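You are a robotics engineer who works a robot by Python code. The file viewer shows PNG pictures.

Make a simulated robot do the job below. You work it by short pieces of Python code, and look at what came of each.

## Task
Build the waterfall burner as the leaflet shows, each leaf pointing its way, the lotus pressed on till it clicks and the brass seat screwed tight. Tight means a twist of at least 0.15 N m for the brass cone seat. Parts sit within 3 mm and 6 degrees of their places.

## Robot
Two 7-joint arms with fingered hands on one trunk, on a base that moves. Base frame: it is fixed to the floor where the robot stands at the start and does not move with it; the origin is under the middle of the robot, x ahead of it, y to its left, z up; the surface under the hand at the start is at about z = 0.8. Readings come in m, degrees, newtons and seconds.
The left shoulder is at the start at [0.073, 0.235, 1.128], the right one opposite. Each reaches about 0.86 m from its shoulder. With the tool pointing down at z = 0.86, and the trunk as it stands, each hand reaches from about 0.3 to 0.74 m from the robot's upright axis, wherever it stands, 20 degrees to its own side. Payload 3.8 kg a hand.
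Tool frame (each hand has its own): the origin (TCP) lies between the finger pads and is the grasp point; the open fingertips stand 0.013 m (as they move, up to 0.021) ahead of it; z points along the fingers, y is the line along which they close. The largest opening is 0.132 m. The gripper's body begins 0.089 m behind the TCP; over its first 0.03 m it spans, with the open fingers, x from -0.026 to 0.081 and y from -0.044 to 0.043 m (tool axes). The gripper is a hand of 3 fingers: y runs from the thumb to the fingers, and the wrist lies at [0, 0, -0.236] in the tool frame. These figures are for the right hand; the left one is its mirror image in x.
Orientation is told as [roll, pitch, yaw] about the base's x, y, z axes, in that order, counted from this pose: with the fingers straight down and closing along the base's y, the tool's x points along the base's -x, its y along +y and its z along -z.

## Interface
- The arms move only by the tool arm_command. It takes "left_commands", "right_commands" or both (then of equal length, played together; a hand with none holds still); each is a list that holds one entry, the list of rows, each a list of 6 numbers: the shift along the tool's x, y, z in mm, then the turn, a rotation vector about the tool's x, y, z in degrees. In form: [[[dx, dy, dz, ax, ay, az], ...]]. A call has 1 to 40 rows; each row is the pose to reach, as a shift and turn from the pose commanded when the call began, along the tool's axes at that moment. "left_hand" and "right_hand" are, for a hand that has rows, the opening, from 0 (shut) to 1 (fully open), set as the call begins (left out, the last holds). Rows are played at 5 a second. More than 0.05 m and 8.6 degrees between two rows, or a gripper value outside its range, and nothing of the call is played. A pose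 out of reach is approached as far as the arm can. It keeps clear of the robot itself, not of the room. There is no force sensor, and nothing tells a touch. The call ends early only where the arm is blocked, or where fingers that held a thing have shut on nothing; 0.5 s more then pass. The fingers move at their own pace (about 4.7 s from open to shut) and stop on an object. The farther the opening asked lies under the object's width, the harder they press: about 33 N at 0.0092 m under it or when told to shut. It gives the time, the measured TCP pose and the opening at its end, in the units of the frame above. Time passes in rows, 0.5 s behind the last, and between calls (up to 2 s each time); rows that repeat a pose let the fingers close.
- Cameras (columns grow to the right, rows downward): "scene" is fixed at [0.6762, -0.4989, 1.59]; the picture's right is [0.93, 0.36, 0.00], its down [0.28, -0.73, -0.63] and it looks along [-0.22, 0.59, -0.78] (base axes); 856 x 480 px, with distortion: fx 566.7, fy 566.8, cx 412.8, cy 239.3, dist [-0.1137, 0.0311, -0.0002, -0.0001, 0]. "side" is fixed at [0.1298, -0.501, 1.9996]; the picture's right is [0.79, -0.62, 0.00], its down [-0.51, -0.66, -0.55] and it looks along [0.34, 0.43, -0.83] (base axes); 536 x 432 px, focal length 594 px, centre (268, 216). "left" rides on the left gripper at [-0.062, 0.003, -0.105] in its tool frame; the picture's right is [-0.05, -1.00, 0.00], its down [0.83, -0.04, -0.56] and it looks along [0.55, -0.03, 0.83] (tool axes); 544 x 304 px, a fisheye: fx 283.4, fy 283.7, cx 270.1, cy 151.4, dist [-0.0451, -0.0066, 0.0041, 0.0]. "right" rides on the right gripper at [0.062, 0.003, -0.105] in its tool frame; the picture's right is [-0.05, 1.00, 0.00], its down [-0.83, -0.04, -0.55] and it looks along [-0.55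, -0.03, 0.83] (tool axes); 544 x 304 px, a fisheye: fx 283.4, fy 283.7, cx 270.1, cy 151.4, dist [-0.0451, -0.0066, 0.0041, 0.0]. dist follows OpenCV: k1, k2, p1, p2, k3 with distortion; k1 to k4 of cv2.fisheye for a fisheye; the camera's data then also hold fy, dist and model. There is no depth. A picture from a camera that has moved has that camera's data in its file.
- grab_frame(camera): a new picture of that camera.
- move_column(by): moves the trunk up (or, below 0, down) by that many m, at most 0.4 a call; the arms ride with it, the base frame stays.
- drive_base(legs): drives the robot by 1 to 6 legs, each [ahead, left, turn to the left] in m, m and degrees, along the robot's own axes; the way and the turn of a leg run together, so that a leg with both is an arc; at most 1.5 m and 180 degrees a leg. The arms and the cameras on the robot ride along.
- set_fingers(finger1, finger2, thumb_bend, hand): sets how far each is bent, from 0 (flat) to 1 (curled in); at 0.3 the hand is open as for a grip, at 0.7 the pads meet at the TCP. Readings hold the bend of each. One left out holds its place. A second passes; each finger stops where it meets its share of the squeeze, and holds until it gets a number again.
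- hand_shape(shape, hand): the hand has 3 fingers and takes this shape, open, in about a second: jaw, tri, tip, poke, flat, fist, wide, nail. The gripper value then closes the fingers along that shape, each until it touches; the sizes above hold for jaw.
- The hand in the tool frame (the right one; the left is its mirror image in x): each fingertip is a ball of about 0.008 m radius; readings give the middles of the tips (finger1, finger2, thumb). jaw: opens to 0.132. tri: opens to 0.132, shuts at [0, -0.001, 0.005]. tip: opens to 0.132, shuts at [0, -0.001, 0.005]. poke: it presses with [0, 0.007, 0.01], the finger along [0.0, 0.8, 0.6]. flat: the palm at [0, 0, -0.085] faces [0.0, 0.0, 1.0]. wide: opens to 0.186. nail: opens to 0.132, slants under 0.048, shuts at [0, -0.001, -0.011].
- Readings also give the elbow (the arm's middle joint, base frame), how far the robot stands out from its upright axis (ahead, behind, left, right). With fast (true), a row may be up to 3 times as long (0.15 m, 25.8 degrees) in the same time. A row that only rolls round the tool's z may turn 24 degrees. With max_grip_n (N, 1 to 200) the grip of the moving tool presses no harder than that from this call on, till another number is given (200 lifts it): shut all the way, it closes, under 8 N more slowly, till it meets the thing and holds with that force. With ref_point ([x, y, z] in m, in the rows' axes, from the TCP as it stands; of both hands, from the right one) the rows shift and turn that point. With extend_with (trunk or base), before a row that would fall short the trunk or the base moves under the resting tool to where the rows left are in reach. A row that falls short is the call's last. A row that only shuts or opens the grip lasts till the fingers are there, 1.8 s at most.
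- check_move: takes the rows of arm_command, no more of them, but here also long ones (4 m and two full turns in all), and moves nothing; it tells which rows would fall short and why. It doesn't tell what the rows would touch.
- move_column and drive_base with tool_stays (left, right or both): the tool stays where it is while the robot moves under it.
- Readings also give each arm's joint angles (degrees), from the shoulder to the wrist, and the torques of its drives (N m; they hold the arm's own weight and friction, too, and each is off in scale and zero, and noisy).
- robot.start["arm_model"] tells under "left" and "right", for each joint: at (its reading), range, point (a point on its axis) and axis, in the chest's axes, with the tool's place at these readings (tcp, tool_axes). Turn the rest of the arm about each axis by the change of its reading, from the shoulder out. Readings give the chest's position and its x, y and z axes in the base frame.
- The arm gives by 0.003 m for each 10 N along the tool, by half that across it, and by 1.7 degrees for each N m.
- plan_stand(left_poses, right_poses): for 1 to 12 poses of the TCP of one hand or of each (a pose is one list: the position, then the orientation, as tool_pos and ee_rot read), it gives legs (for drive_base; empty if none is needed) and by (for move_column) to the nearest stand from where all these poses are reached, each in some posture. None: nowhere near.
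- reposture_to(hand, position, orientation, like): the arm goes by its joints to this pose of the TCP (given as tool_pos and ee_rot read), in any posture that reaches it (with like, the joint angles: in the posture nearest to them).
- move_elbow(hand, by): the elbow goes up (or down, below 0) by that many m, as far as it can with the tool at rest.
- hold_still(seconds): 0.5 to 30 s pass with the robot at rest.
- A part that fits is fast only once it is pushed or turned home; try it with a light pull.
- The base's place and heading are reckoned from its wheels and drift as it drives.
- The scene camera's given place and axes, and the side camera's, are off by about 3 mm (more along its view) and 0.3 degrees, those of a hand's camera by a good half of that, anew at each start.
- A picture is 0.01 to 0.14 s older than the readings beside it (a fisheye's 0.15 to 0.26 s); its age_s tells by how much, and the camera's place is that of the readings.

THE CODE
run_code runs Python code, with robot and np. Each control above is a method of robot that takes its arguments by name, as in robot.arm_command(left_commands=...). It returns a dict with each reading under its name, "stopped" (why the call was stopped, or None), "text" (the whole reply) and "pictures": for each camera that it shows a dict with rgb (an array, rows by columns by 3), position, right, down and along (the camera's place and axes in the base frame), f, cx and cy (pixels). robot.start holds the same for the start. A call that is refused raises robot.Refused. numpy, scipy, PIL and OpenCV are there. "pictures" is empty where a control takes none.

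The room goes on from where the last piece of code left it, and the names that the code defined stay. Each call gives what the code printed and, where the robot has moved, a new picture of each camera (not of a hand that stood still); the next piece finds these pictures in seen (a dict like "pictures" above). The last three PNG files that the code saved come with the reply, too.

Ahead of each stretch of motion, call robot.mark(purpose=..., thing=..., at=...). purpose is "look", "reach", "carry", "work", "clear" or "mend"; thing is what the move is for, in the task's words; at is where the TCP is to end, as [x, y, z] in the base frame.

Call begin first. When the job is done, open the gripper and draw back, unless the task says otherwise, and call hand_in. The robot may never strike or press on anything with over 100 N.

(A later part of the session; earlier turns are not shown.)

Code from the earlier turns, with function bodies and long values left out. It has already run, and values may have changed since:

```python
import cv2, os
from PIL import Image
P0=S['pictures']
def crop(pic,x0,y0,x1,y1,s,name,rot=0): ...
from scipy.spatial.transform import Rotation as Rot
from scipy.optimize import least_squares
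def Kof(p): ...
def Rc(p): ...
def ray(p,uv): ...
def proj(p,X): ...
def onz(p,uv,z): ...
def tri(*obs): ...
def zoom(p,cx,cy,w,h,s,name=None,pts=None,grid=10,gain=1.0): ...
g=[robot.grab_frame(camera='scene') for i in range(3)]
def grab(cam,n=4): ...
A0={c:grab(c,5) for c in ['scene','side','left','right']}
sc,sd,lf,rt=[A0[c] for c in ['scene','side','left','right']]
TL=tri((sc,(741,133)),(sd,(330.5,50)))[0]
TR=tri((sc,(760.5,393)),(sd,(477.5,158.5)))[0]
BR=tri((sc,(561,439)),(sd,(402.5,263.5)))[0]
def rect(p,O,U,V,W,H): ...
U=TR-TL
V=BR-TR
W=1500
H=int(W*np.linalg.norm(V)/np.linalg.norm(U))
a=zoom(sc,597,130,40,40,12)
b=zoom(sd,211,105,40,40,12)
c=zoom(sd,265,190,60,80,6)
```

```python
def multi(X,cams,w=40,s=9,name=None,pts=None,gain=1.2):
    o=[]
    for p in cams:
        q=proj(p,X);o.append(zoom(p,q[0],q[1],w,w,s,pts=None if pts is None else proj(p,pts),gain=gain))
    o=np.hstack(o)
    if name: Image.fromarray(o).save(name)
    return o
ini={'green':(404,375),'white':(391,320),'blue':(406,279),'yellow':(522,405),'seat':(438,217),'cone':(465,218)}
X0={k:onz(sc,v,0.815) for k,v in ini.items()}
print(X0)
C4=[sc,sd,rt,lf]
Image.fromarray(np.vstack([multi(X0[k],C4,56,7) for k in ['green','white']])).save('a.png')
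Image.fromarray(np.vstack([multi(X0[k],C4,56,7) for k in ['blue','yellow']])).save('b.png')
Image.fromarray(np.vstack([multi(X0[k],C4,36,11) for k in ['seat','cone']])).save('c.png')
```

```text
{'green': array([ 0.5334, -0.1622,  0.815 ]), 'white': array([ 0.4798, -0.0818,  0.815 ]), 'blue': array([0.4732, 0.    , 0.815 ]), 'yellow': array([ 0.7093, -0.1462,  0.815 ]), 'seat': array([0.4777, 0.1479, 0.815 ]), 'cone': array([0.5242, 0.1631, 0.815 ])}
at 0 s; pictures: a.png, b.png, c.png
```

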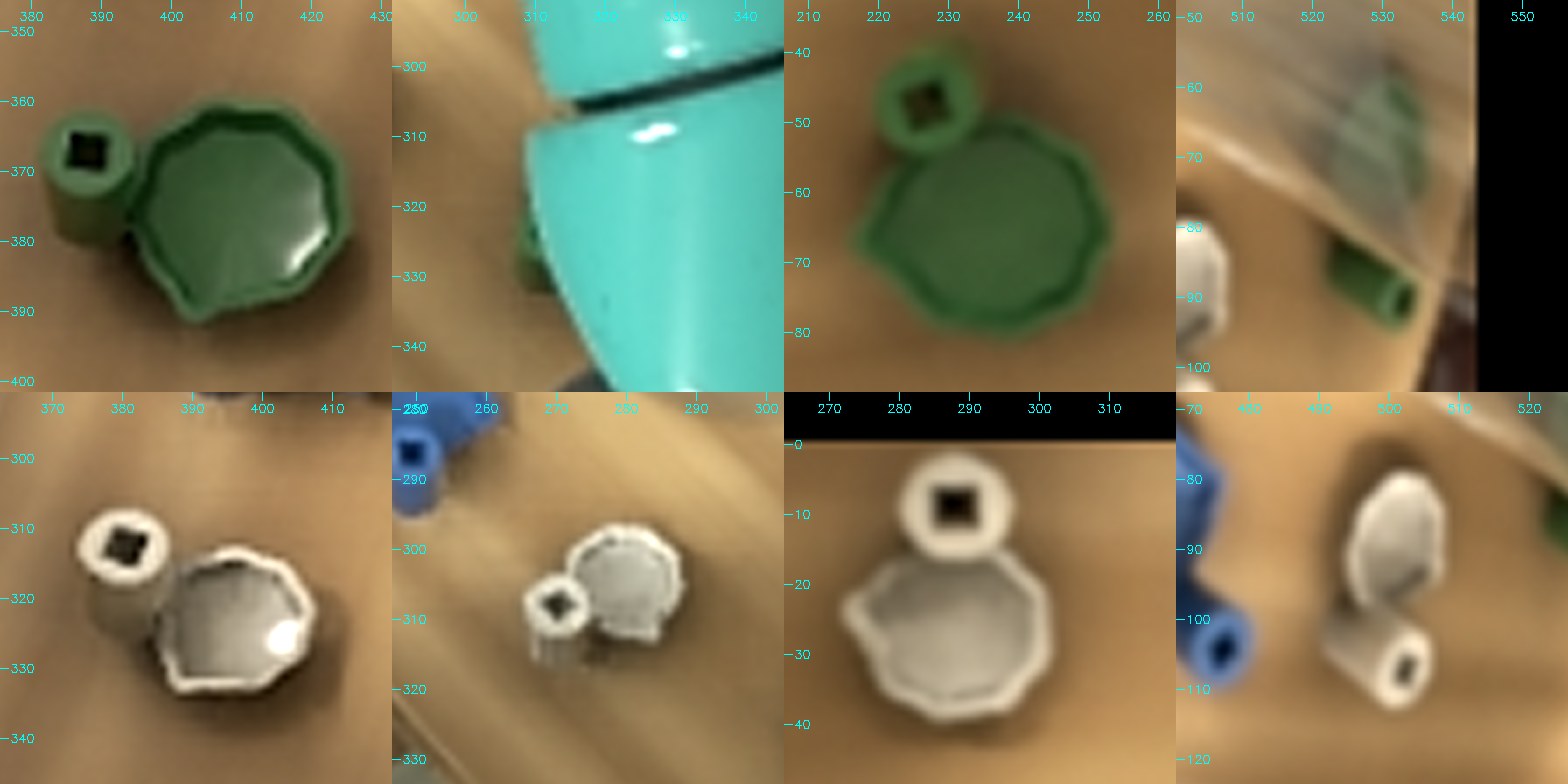

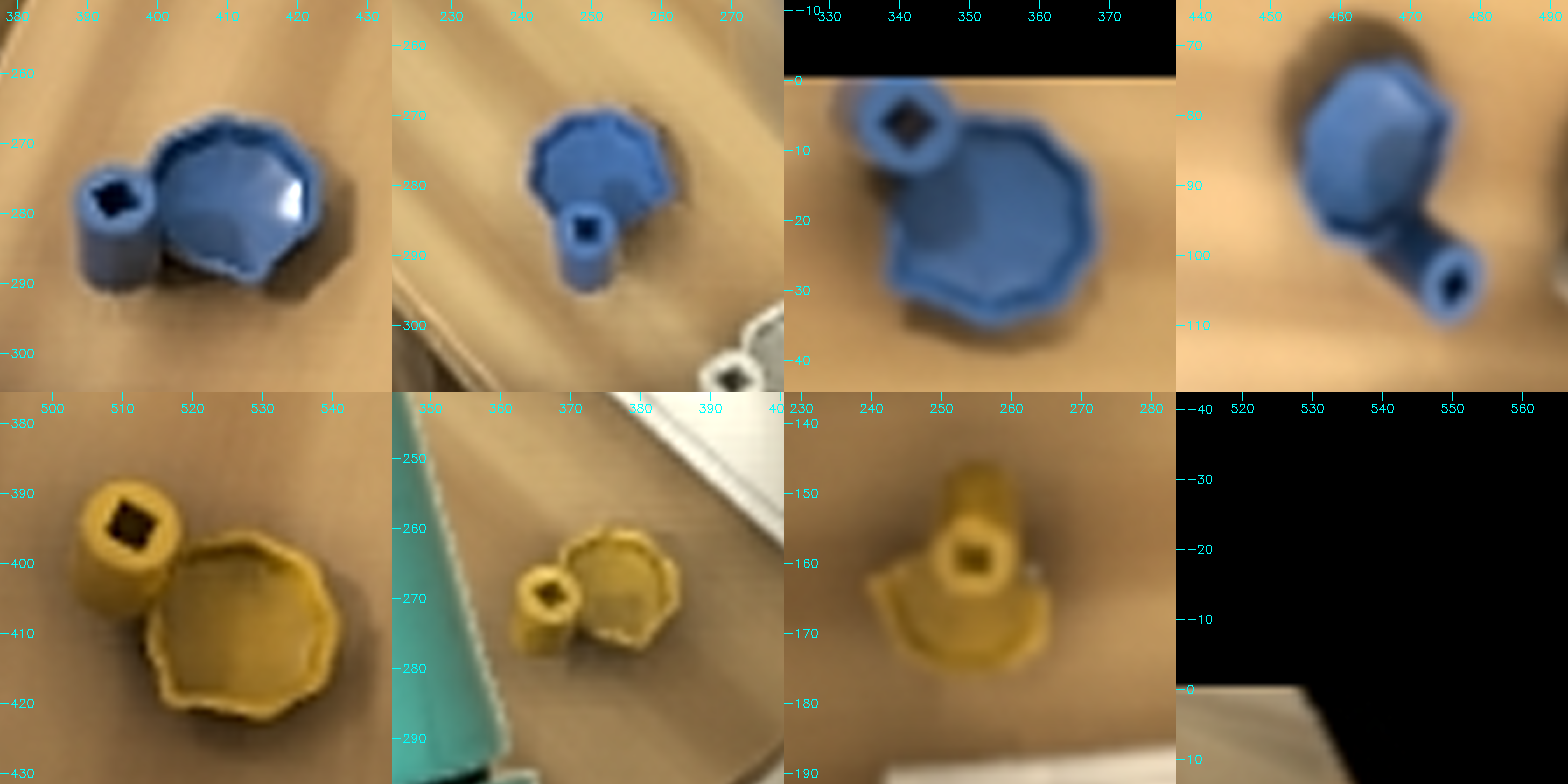

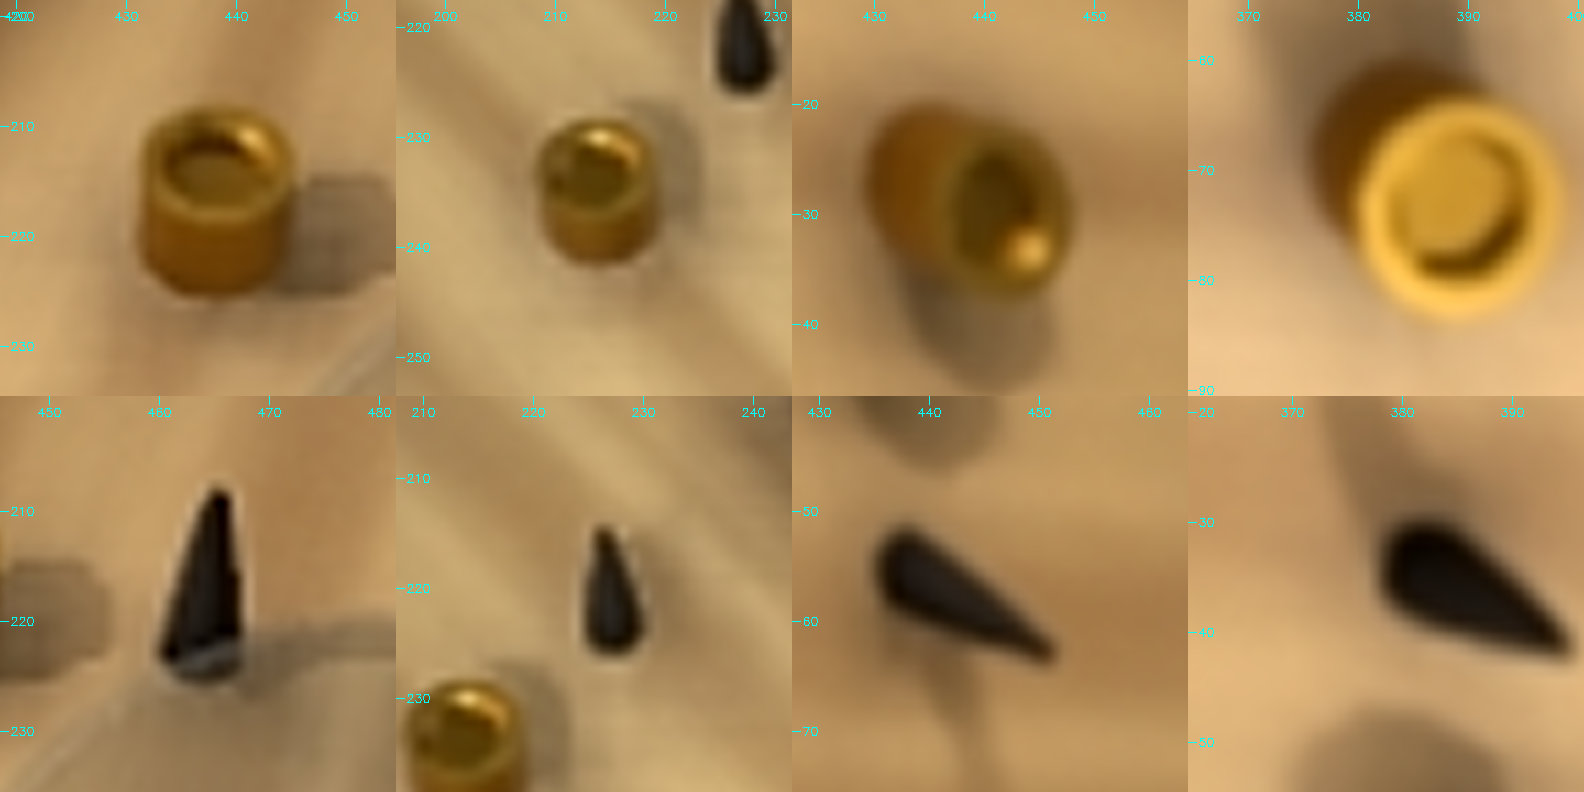

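```python
def dark(p,uv,r=4.0,it=4,frac=0.5):
    g=p['rgb'].astype(float).sum(2);u,v=uv
    for i in range(it):
        yy,xx=np.mgrid[max(0,int(v-r-1)):int(v+r+2),max(0,int(u-r-1)):min(g.shape[1],int(u+r+2))]
        m=np.hypot(xx-u,yy-v)<=r;val=g[yy,xx]
        lo=val[m].min();hi=np.percentile(val[m],85)
        w=np.clip((hi-val)/(hi-lo)-0.25,0,0.5)*m
        u=(w*xx).sum()/w.sum();v=(w*yy).sum()/w.sum()
    return np.array([u,v])
OBS={}
OBS['green']=[(sc,dark(sc,(388,367.3),5)),(rt,dark(rt,(226.6,47.2),5.5)),(lf,np.array([532.6,90.2]))]
OBS['white']=[(sc,dark(sc,(380.4,312.6),4.5)),(sd,dark(sd,(270,307.8),3.5)),(rt,dark(rt,(287.8,8.8),6)),(lf,dark(lf,(502.3,107),3.3))]
OBS['blue']=[(sc,dark(sc,(393.8,277.8),4.3)),(sd,dark(sd,(249.3,286.3),3.3)),(rt,dark(rt,(341,6),5.5)),(lf,dark(lf,(476,104.3),3.4))]
OBS['yellow']=[(sc,dark(sc,(511.3,394.6),5)),(sd,dark(sd,(367,269.3),3.3)),(rt,dark(rt,(254.6,159.3),4))]
OBS['seat']=[(sc,(438.3,213.4)),(sd,(213.6,232.7)),(rt,(441.8,30)),(lf,(389.2,73.4))]
OBS['conetip']=[(sc,(465.4,208.5)),(sd,(226.3,215)),(rt,(450.8,62.9)),(lf,(394.4,41.3))]
OBS['conebase']=[(sc,(463.9,222.8)),(sd,(227.2,223.6)),(rt,(438.3,55.5)),(lf,(382.3,34.6))]
OBS['lotus']=[(sc,(594.3,129.5)),(sd,(210,104.5)),(rt,(524.8,148.5))]
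OBS['rodtip']=[(sc,(549.2,191)),(sd,(273,161.8))]
OBS['peg']=[(sc,(524.5,223)),(sd,(256.7,191.3))]
for k,v in OBS.items(): print(k,tri(*v))
Xc=onz(sc,(497,115),0.8)
Image.fromarray(np.hstack([zoom(sc,497,115,130,140,6,grid=20),zoom(sd,146,143,140,140,6,grid=20)])).save('a.png')
zoom(lf,150,60,300,130,5,'b.png',grid=20)
```

```text
green (array([ 0.5112, -0.1673,  0.8297]), [array([0.3, 1.5]), array([1.5, 1.2]), array([-0.1,  1.7])])
white (array([ 0.4644, -0.085 ,  0.8315]), [array([0.2, 0.6]), array([1.2, 0.8]), array([2.6, 1.2]), array([-0.3,  2. ])])
blue (array([ 0.4599, -0.0167,  0.8315]), [array([0.5, 0.7]), array([1. , 1.1]), array([2.8, 1.2]), array([-0.3,  2. ])])
yellow (array([ 0.6892, -0.1447,  0.8328]), [array([-0.8, -0.1]), array([0.2, 1.3]), array([1.6, 1.6])])
seat (array([0.4793, 0.1463, 0.8252]), [array([0.4, 0.7]), array([1.1, 1.5]), array([2.6, 1.5]), array([-1. ,  2.1])])
conetip (array([0.5249, 0.1571, 0.8452]), [array([0.2, 0.8]), array([1.1, 1.3]), array([2.5, 1.6]), array([-1.1,  1.8])])
conebase (array([0.525 , 0.1572, 0.8069]), [array([0.2, 0.6]), array([1.1, 1.5]), array([2.5, 1.6]), array([-1. ,  1.7])])
lotus (array([0.7088, 0.4945, 0.8171]), [array([1.2, 0.9]), array([0. , 1.3]), array([1.4, 0.2])])
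rodtip (array([0.6578, 0.155 , 0.9454]), [array([ 0.5, -0.6]), array([0. , 0.5])])
peg (array([0.6295, 0.1818, 0.8263]), [array([ 0.5, -0.5]), array([0. , 0.5])])
at 0 s; pictures: a.png, b.png
```

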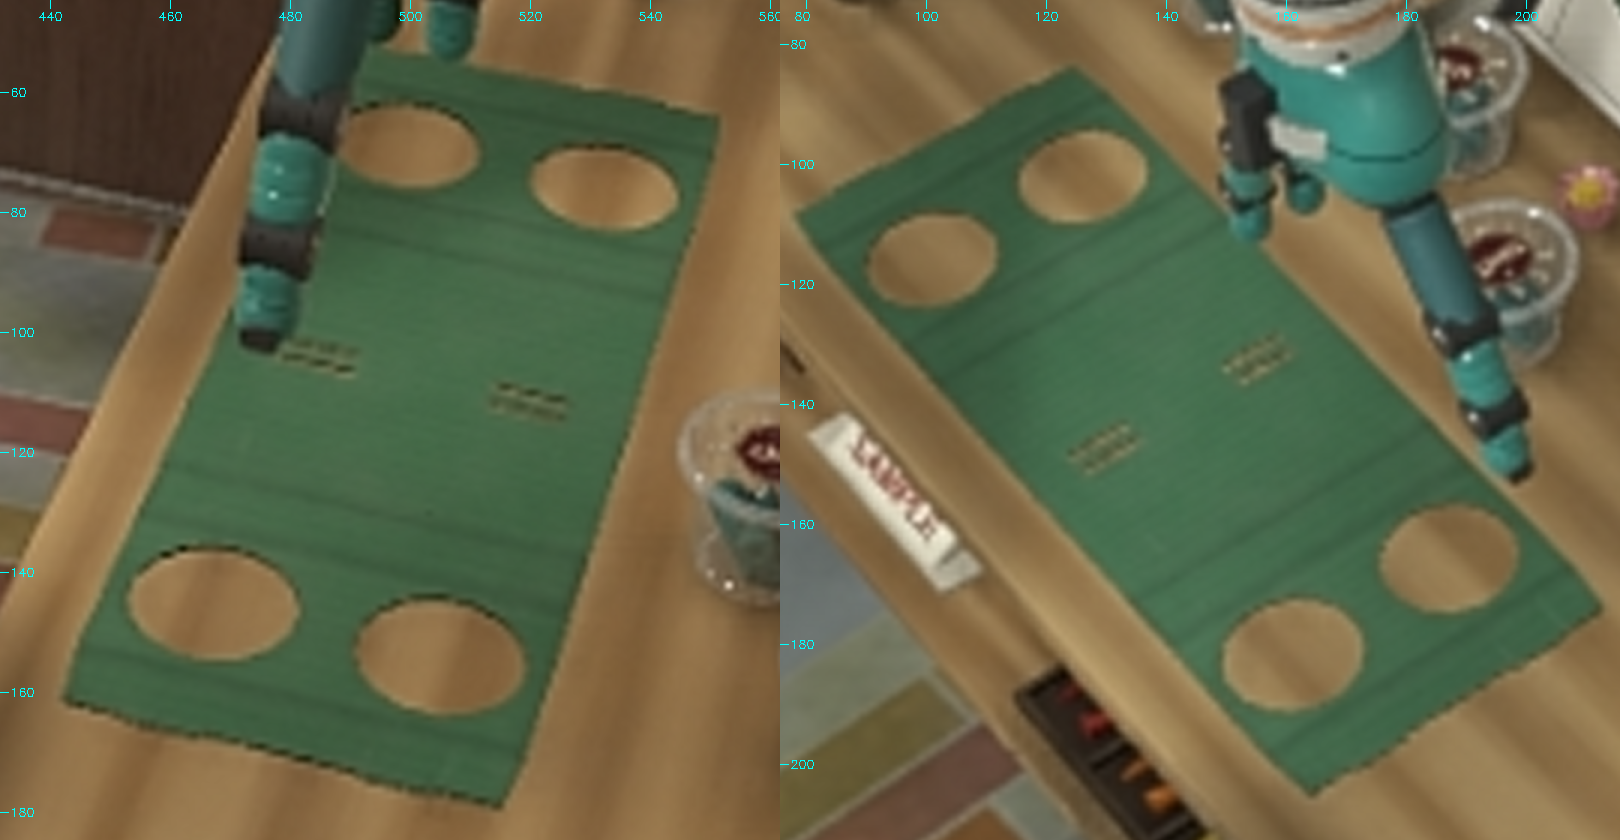

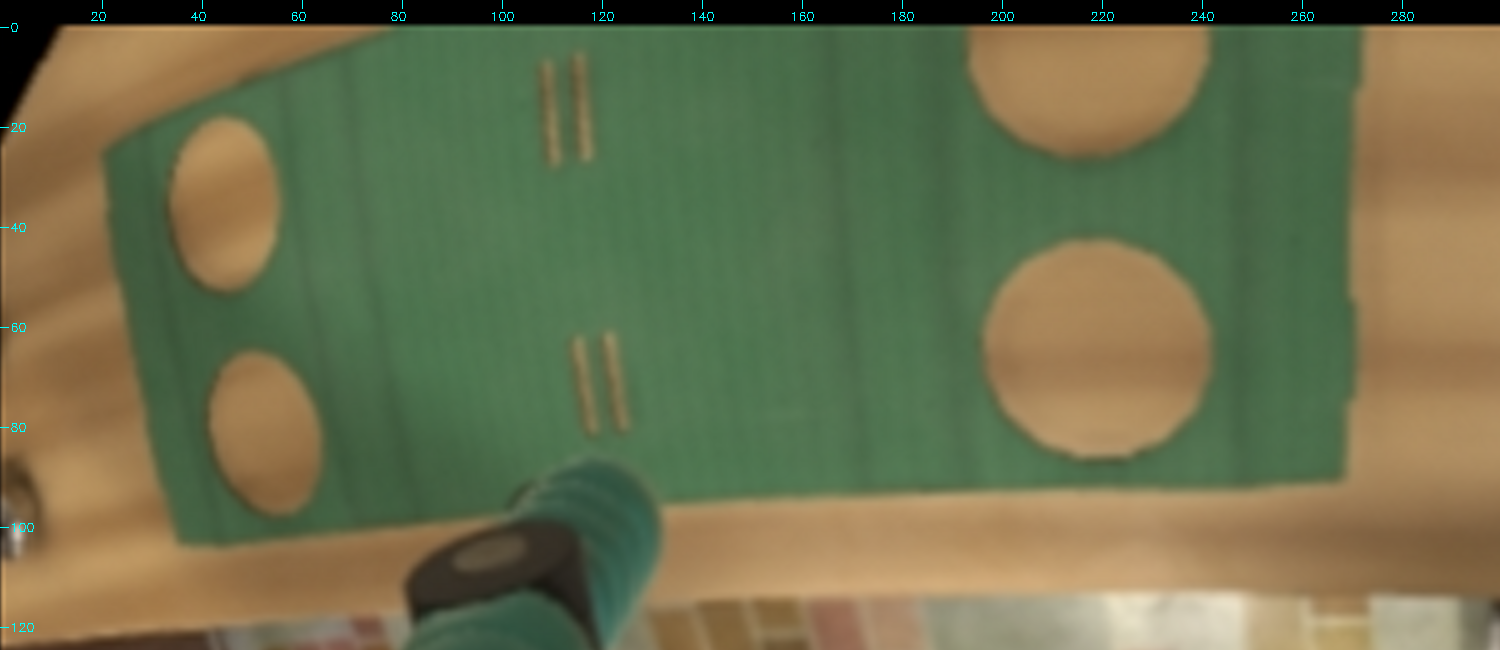

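```python
for n,p in A0.items(): p['name']=n
def grab(cam,n=4):
    g=[robot.grab_frame(camera=cam)['pictures'][cam] for i in range(n)]
    p=dict(g[-1]);p['rgb']=np.clip(np.mean([x['rgb'].astype(float) for x in g],0)+0.5,0,255).astype(np.uint8);p['name']=cam;return p
def holec(p,uv,z=0.806):
    # centre of round hole in green card, on the plane
    X=onz(p,uv,z);N=160;h=0.04
    im=rect(p,X+[-h,-h,0],np.array([2*h,0,0]),np.array([0,2*h,0]),N,N).astype(float)
    m=((im[...,0]-im[...,1])>0).astype(np.uint8)
    n,l,st,ce=cv2.connectedComponentsWithStats(m);i=l[N//2,N//2]
    return proj(p,X+[-h+ce[i][0]*2*h/N,-h+ce[i][1]*2*h/N,0])
OBS['h1']=[(p,holec(p,uv)) for p,uv in [(sc,(467,145)),(sd,(161,182)),(lf,(219,64)),(rt,(516,41))]]
OBS['h2']=[(p,holec(p,uv)) for p,uv in [(sc,(505,154)),(sd,(187,166)),(rt,(511,78))]]
OBS['h3']=[(p,holec(p,uv)) for p,uv in [(sc,(532,76)),(sd,(126,102)),(lf,(44,35))]]
OBS['h4']=[(p,holec(p,uv)) for p,uv in [(sd,(101,116)),(lf,(52,81))]]
OBS['TL']=[(sc,(741,133)),(sd,(330.5,50))];OBS['TR']=[(sc,(760.5,393)),(sd,(477.5,158.5))];OBS['BR']=[(sc,(561,439)),(sd,(402.5,263.5)),(rt,(242,189.5))]
CAL={n:np.zeros(6) for n in A0}
def cal(p,c=None):
    if 'raw' in p: p=p['raw']
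    if c is None: c=CAL[p['name']]
    R=Rc(p);q=dict(p);q['raw']=p
    q['position']=p['position']+c[:3]@R
    R2=Rot.from_rotvec(c[3:]).as_matrix()@R
    q['right'],q['down'],q['along']=R2
    return q
PT={};FIX={}
def BA(verbose=True):
    names=list(OBS);cn=list(CAL)
    x0=np.r_[np.concatenate([CAL[n] for n in cn]),np.concatenate([PT[k] if k in PT else (FIX[k][0] if k in FIX else tri(*OBS[k])[0]) for k in names])]
    def res(x):
        C={n:x[6*i:6*i+6] for i,n in enumerate(cn)};r=[];cache={}
        for n in cn:
            s=np.array([.003,.003,.005,.005,.005,.005])*(1 if n in('scene','side') else 0.55);r.append(C[n]/s)
        for j,k in enumerate(names):
            X=x[24+3*j:27+3*j]
            if k in FIX: r.append((X-FIX[k][0])/FIX[k][1])
            for p,uv in OBS[k]:
                if id(p) not in cache: cache[id(p)]=cal(p,C[p['name']])
                r.append((proj(cache[id(p)],X)-uv)/(0.35 if p['name'] in('scene','side') else 0.5))
        return np.concatenate(r)
    o=least_squares(res,x0,x_scale=0.003,loss='soft_l1',f_scale=2)
    cov=np.linalg.pinv(o.jac.T@o.jac);sg=np.sqrt(np.diag(cov))
    for i,n in enumerate(cn):
        CAL[n]=o.x[6*i:6*i+6]
        print(n,CAL[n][:3]*1000,np.degrees(CAL[n][3:]))
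    for j,k in enumerate(names):
        PT[k]=o.x[24+3*j:27+3*j]
        if verbose is True or k in verbose: print(k,PT[k],np.round(sg[24+3*j:27+3*j]*1000,1),[np.round(np.linalg.norm(proj(cal(p),PT[k])-uv),1).item() for p,uv in OBS[k]])
BA()
zoom(sc,487,285,120,150,7,'a.png',gain=1.4)
Image.fromarray(np.hstack([zoom(sc,580,115,110,150,6,grid=20),zoom(sd,210,105,130,150,6,grid=20)])).save('b.png')
Image.fromarray(np.hstack([zoom(rt,365,145,170,200,4,grid=20,gain=1.4),zoom(lf,480,60,170,200,4,grid=20)])).save('c.png')
```

```text
scene [-0.0121  4.6995 -0.8329] [ 0.0312  0.0223 -0.0812]
side [0.618  0.8376 2.9349] [ 0.2312 -0.1254  0.106 ]
left [-0.7446  1.0494  0.5862] [ 0.0571  0.0523 -0.0937]
right [ 0.3716  0.8095 -0.6966] [0.1272 0.0273 0.058 ]
green [ 0.5111 -0.1697  0.8271] [1.6 1.6 2.4] [0.1, 0.1, 0.2]
white [ 0.4642 -0.0879  0.8277] [1.5 1.5 2.4] [0.1, 0.2, 0.1, 0.1]
blue [ 0.4596 -0.0193  0.8279] [1.5 1.4 2.3] [0.1, 0.1, 0.1, 0.1]
yellow [ 0.6915 -0.1477  0.8277] [1.8 1.6 2.6] [0.2, 0.2, 0.2]
seat [0.4792 0.1443 0.8214] [1.5 1.5 2.3] [0.1, 0.1, 0.0, 0.1]
conetip [0.525  0.155  0.8416] [1.5 1.5 2.2] [0.1, 0.2, 0.1, 0.1]
conebase [0.5252 0.1552 0.8028] [1.6 1.5 2.4] [0.1, 0.2, 0.1, 0.1]
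lotus [0.7073 0.4848 0.8192] [2.  3.3 3.3] [0.0, 0.1, 0.2]
rodtip [0.6586 0.1507 0.9408] [1.6 2.1 2.6] [0.1, 0.1]
peg [0.6303 0.1769 0.8219] [1.7 2.2 3.1] [0.1, 0.1]
h1 [0.4678 0.3583 0.8028] [1.7 1.9 2.6] [0.0, 0.0, 0.1, 0.1]
h2 [0.5477 0.3609 0.8027] [1.7 2.7 3.2] [0.1, 0.0, 0.1]
h3 [0.5386 0.6491 0.8021] [1.9 4.2 3.9] [0.0, 0.0, 0.1]
h4 [0.4588 0.6459 0.8028] [2.  3.9 3.8] [0.0, 0.0]
TL [0.9069 0.2528 1.0602] [2.4 2.8 2.8] [0.1, 0.1]
TR [ 0.9289 -0.1698  1.0613] [2.7 2.1 3.2] [0.1, 0.2]
BR [ 0.7753 -0.1785  0.8058] [2.  1.7 2.8] [0.2, 0.5, 0.7]
at 0 s; pictures: a.png, b.png, c.png
```

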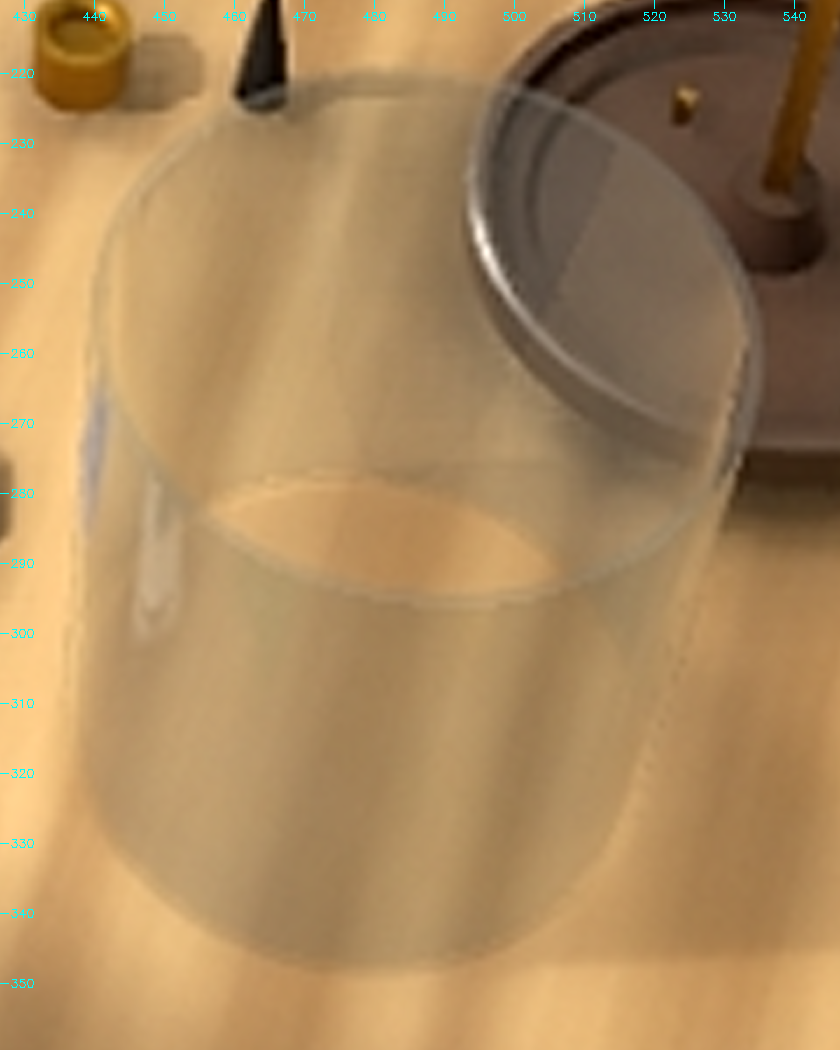

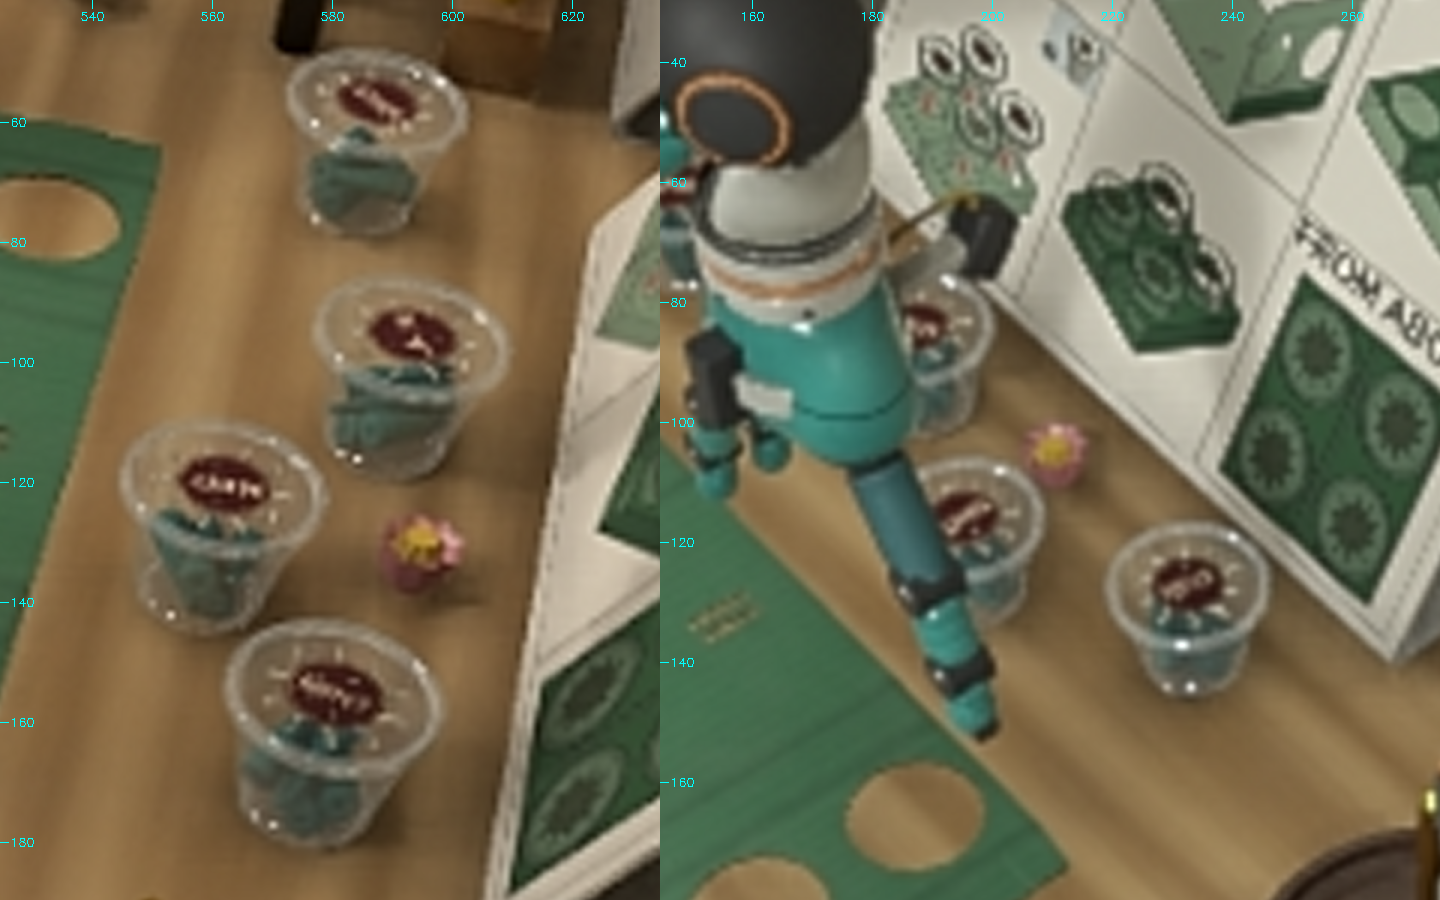

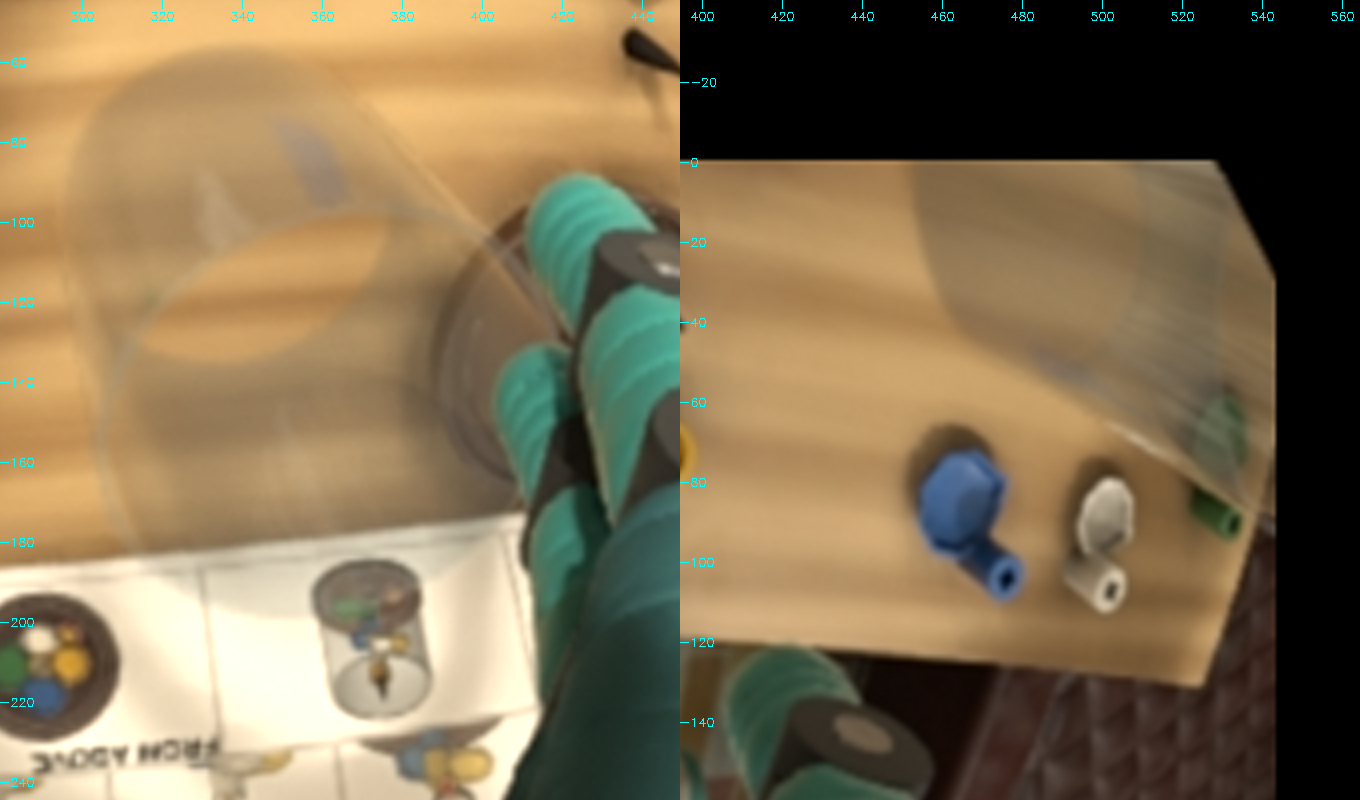

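```python
csc,csd,clf,crt=[cal(p) for p in (sc,sd,lf,rt)]
ZT=0.8015
def fitc(P):
    A=np.c_[2*P[:,:2],np.ones(len(P))];b=(P[:,:2]**2).sum(1);s=np.linalg.lstsq(A,b,rcond=None)[0]
    r=np.sqrt(s[2]+s[0]**2+s[1]**2);return s[:2],r,np.std(np.linalg.norm(P[:,:2]-s[:2],axis=1))
def unz(pts,cx,cy,w,h,s): return (np.array(pts,float)+0.5)/s-0.5+[int(cx-w/2),int(cy-h/2)]
gb=unz([(80,790),(130,872),(230,940),(360,970),(470,957),(560,908),(620,825)],487,285,120,150,7)
gt=unz([(92,300),(125,185),(235,102),(380,73),(540,92),(680,175),(762,350),(730,490),(630,578),(480,606),(330,587),(200,520),(120,425)],487,285,120,150,7)
print('glass bottom',fitc(onz(csc,gb,ZT)))
for z in (.95,.96,.97,.98): print(z,fitc(onz(csc,gt,z)))
gb2=unz([(67,200),(110,95),(170,55),(230,45),(300,65)],365,145,170,200,4);gb3=unz([(150,345),(230,362),(320,330),(380,260)],365,145,170,200,4)
print(fitc(onz(crt,np.r_[gb2,gb3],ZT)))
dr=unz([(97,500),(140,378),(270,272),(440,238),(600,265),(760,358),(868,510),(878,620),(810,755),(700,825),(540,850),(380,828),(220,735),(130,625)],538,235,110,110,9)
for z in (.815,.82,.825): print('dish',z,fitc(onz(csc,dr,z)))
di=unz([(172,510),(215,420),(310,355),(450,330),(620,360),(720,440),(790,590),(760,700),(660,780)],538,235,110,110,9)
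for z in (.81,.815): print('dish in',z,fitc(onz(csc,di,z)))
cups=[tri((csc,(581,155.3)),(csd,(232.5,126.7))),tri((csc,(562,120.3)),(csd,(195.3,116))),tri((csc,(593,95.5)),(csd,(187,84)))]
for c in cups: print(c)
print(np.linalg.norm(onz(csc,(562,154),cups[0][0][2])-cups[0][0]))
print('leaflet2',tri((csc,(603.5,201)),(csd,(267,139.5))),onz(csc,(623,79),.805),tri((csc,(744,111)),(csd,(318,30))))
N=1000
im=rect(csc,np.array([0.95,0.75,ZT]),np.array([0,-1.05,0]),np.array([-0.6,0,0]),1400,800);Image.fromarray(im).save('a.png')
im=rect(csd,np.array([0.95,0.75,ZT]),np.array([0,-1.05,0]),np.array([-0.6,0,0]),1400,800);Image.fromarray(im).save('b.png')
d=PT['peg']-PT['rodtip'];print(np.hypot(*d[:2]),np.degrees(np.arctan2(d[1],d[0])))
```

```text
glass bottom (array([ 0.6021, -0.0166]), np.float64(0.06651568446201149), np.float64(0.00031091384247794213))
0.95 (array([ 0.6041, -0.0151]), np.float64(0.06832247215807953), np.float64(0.0009745009641590808))
0.96 (array([ 0.6053, -0.0227]), np.float64(0.06725109043998038), np.float64(0.0009592195716057059))
0.97 (array([ 0.6064, -0.0304]), np.float64(0.06617970872188622), np.float64(0.0009439381790523301))
0.98 (array([ 0.6076, -0.038 ]), np.float64(0.06510832700379628), np.float64(0.0009286567864989195))
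(array([ 0.6025, -0.0142]), np.float64(0.06613509840448178), np.float64(0.0013408221862981867))
dish 0.815 (array([0.6592, 0.1559]), np.float64(0.07660446416065232), np.float64(0.0003919295246474589))
dish 0.82 (array([0.6593, 0.1516]), np.float64(0.07610877347530533), np.float64(0.00038939343465835415))
dish 0.825 (array([0.6594, 0.1474]), np.float64(0.07561308278995872), np.float64(0.00038685734466920935))
dish in 0.81 (array([0.6593, 0.1531]), np.float64(0.06041746322257723), np.float64(0.0008237638856744881))
dish in 0.815 (array([0.6595, 0.1488]), np.float64(0.06002902854547942), np.float64(0.0008184677603181792))
(array([0.694 , 0.3618, 0.8475]), [array([ 0., -0.]), array([-0.,  0.])])
(array([0.6389, 0.4498, 0.8493]), [array([-0.1,  0.1]), array([ 0. , -0.1])])
(array([0.6862, 0.5593, 0.8492]), [array([ 0.1, -0.1]), array([-0. ,  0.1])])
0.036889581326255666
leaflet2 (array([0.7584, 0.3003, 0.8061]), [array([ 0.4, -0.4]), array([-0. ,  0.4])]) [0.744  0.7151 0.805 ] (array([0.9152, 0.3101, 1.0673]), [array([ 4. , -3.1]), array([-0.8,  3.1])])
0.038604404797150306 137.29480019910508
at 0 s; pictures: a.png, b.png
```

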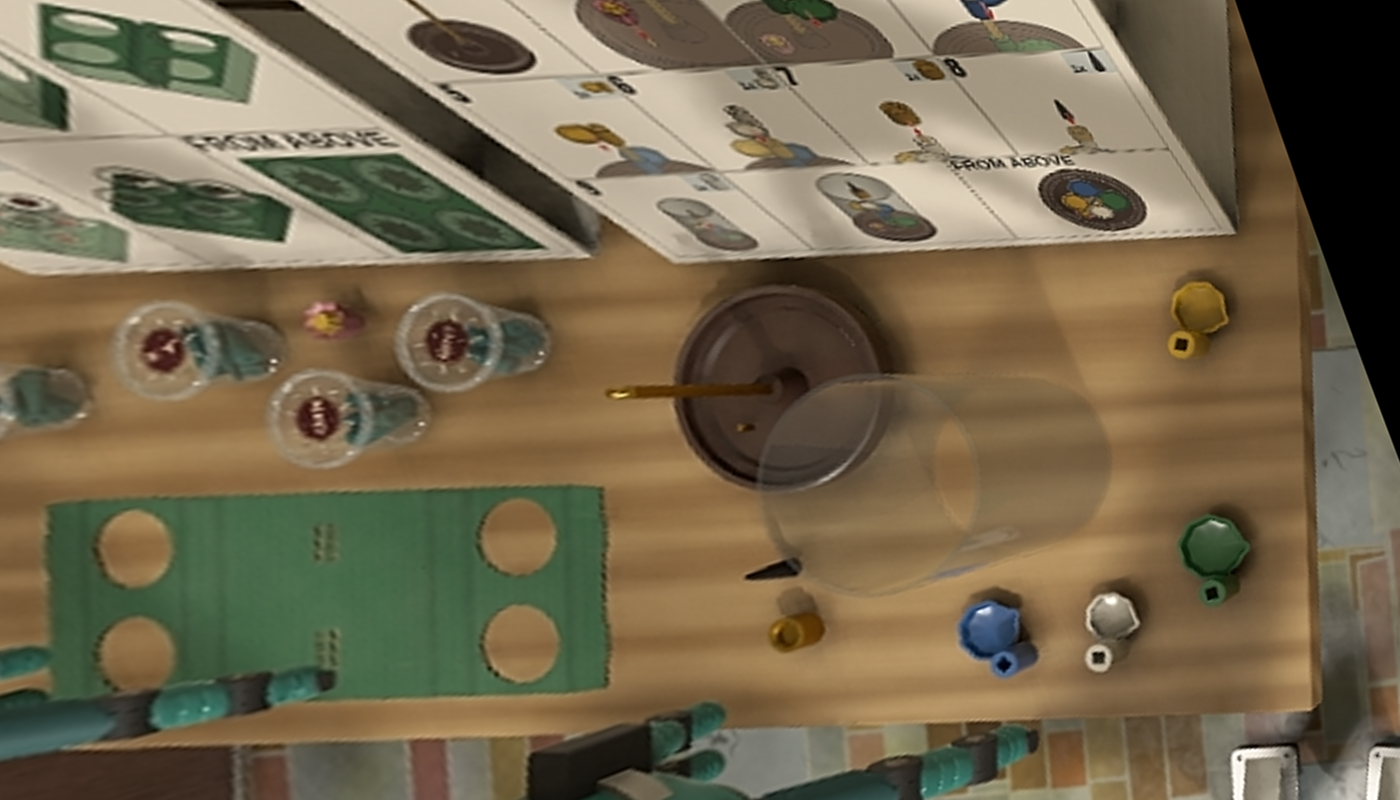

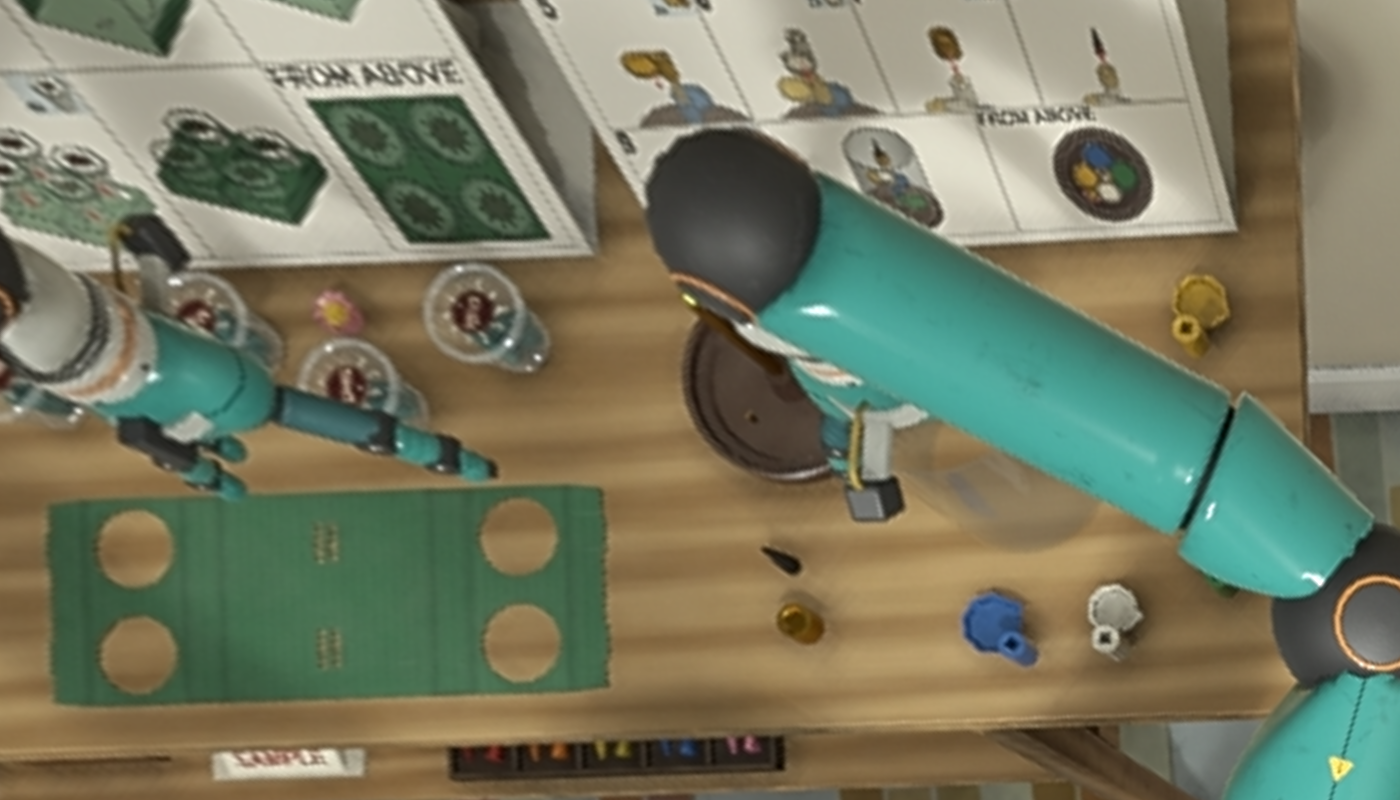

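```python
sp={'green':[(csc,(403.2,390.7)),(crt,(217,66.3))],
'white':[(csc,(387.3,332.7)),(csd,(284.3,312.7)),(crt,(272.3,23.8)),(clf,(507.2,94.5))],
'blue':[(csc,(414.3,289.5)),(csd,(261.7,281.6)),(crt,(338.3,30.2)),(clf,(475.5,79.8))],
'yellow':[(csc,(516.3,420.3)),(csd,(380.2,276.8)),(crt,(239.7,162.6))]}
for k,v in sp.items(): print(k,tri(*v))
def top(p,X,z,h=0.04,N=400):
    # plan view: right=+x, up=+y
    return rect(p,np.array([X[0]-h,X[1]+h,z]),np.array([2*h,0,0]),np.array([0,-2*h,0]),N,N)
rows=[]
for p in (csc,crt):
    rows.append(np.hstack([top(p,PT[k]+[.015,0,0],0.815) for k in sp]))
Image.fromarray(np.vstack(rows)).save('a.png')
Image.fromarray(np.hstack([zoom(sc,240,340,200,220,4,grid=20),zoom(lf,350,200,200,220,4,grid=20)])).save('b.png')
Image.fromarray(np.hstack([zoom(sc,390,180,110,220,5,grid=20),zoom(sd,175,90,110,220,5,grid=20)])).save('c.png')
```

```text
green (array([ 0.5418, -0.1895,  0.81  ]), [array([-0.3,  0.1]), array([0.2, 0.2])])
white (array([ 0.485 , -0.1093,  0.8126]), [array([0.5, 0.1]), array([-0.3, -0. ]), array([-0.5, -0.4]), array([ 0.1, -0.1])])
blue (array([ 0.4943, -0.0187,  0.8101]), [array([-0.2,  0.5]), array([-0. , -0.5]), array([ 0.2, -1.2]), array([ 0.4, -0.6])])
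yellow (array([ 0.709 , -0.1747,  0.8113]), [array([ 0.4, -0.4]), array([0. , 0.4]), array([-0. ,  0.1])])
at 0 s; pictures: a.png, b.png, c.png
```

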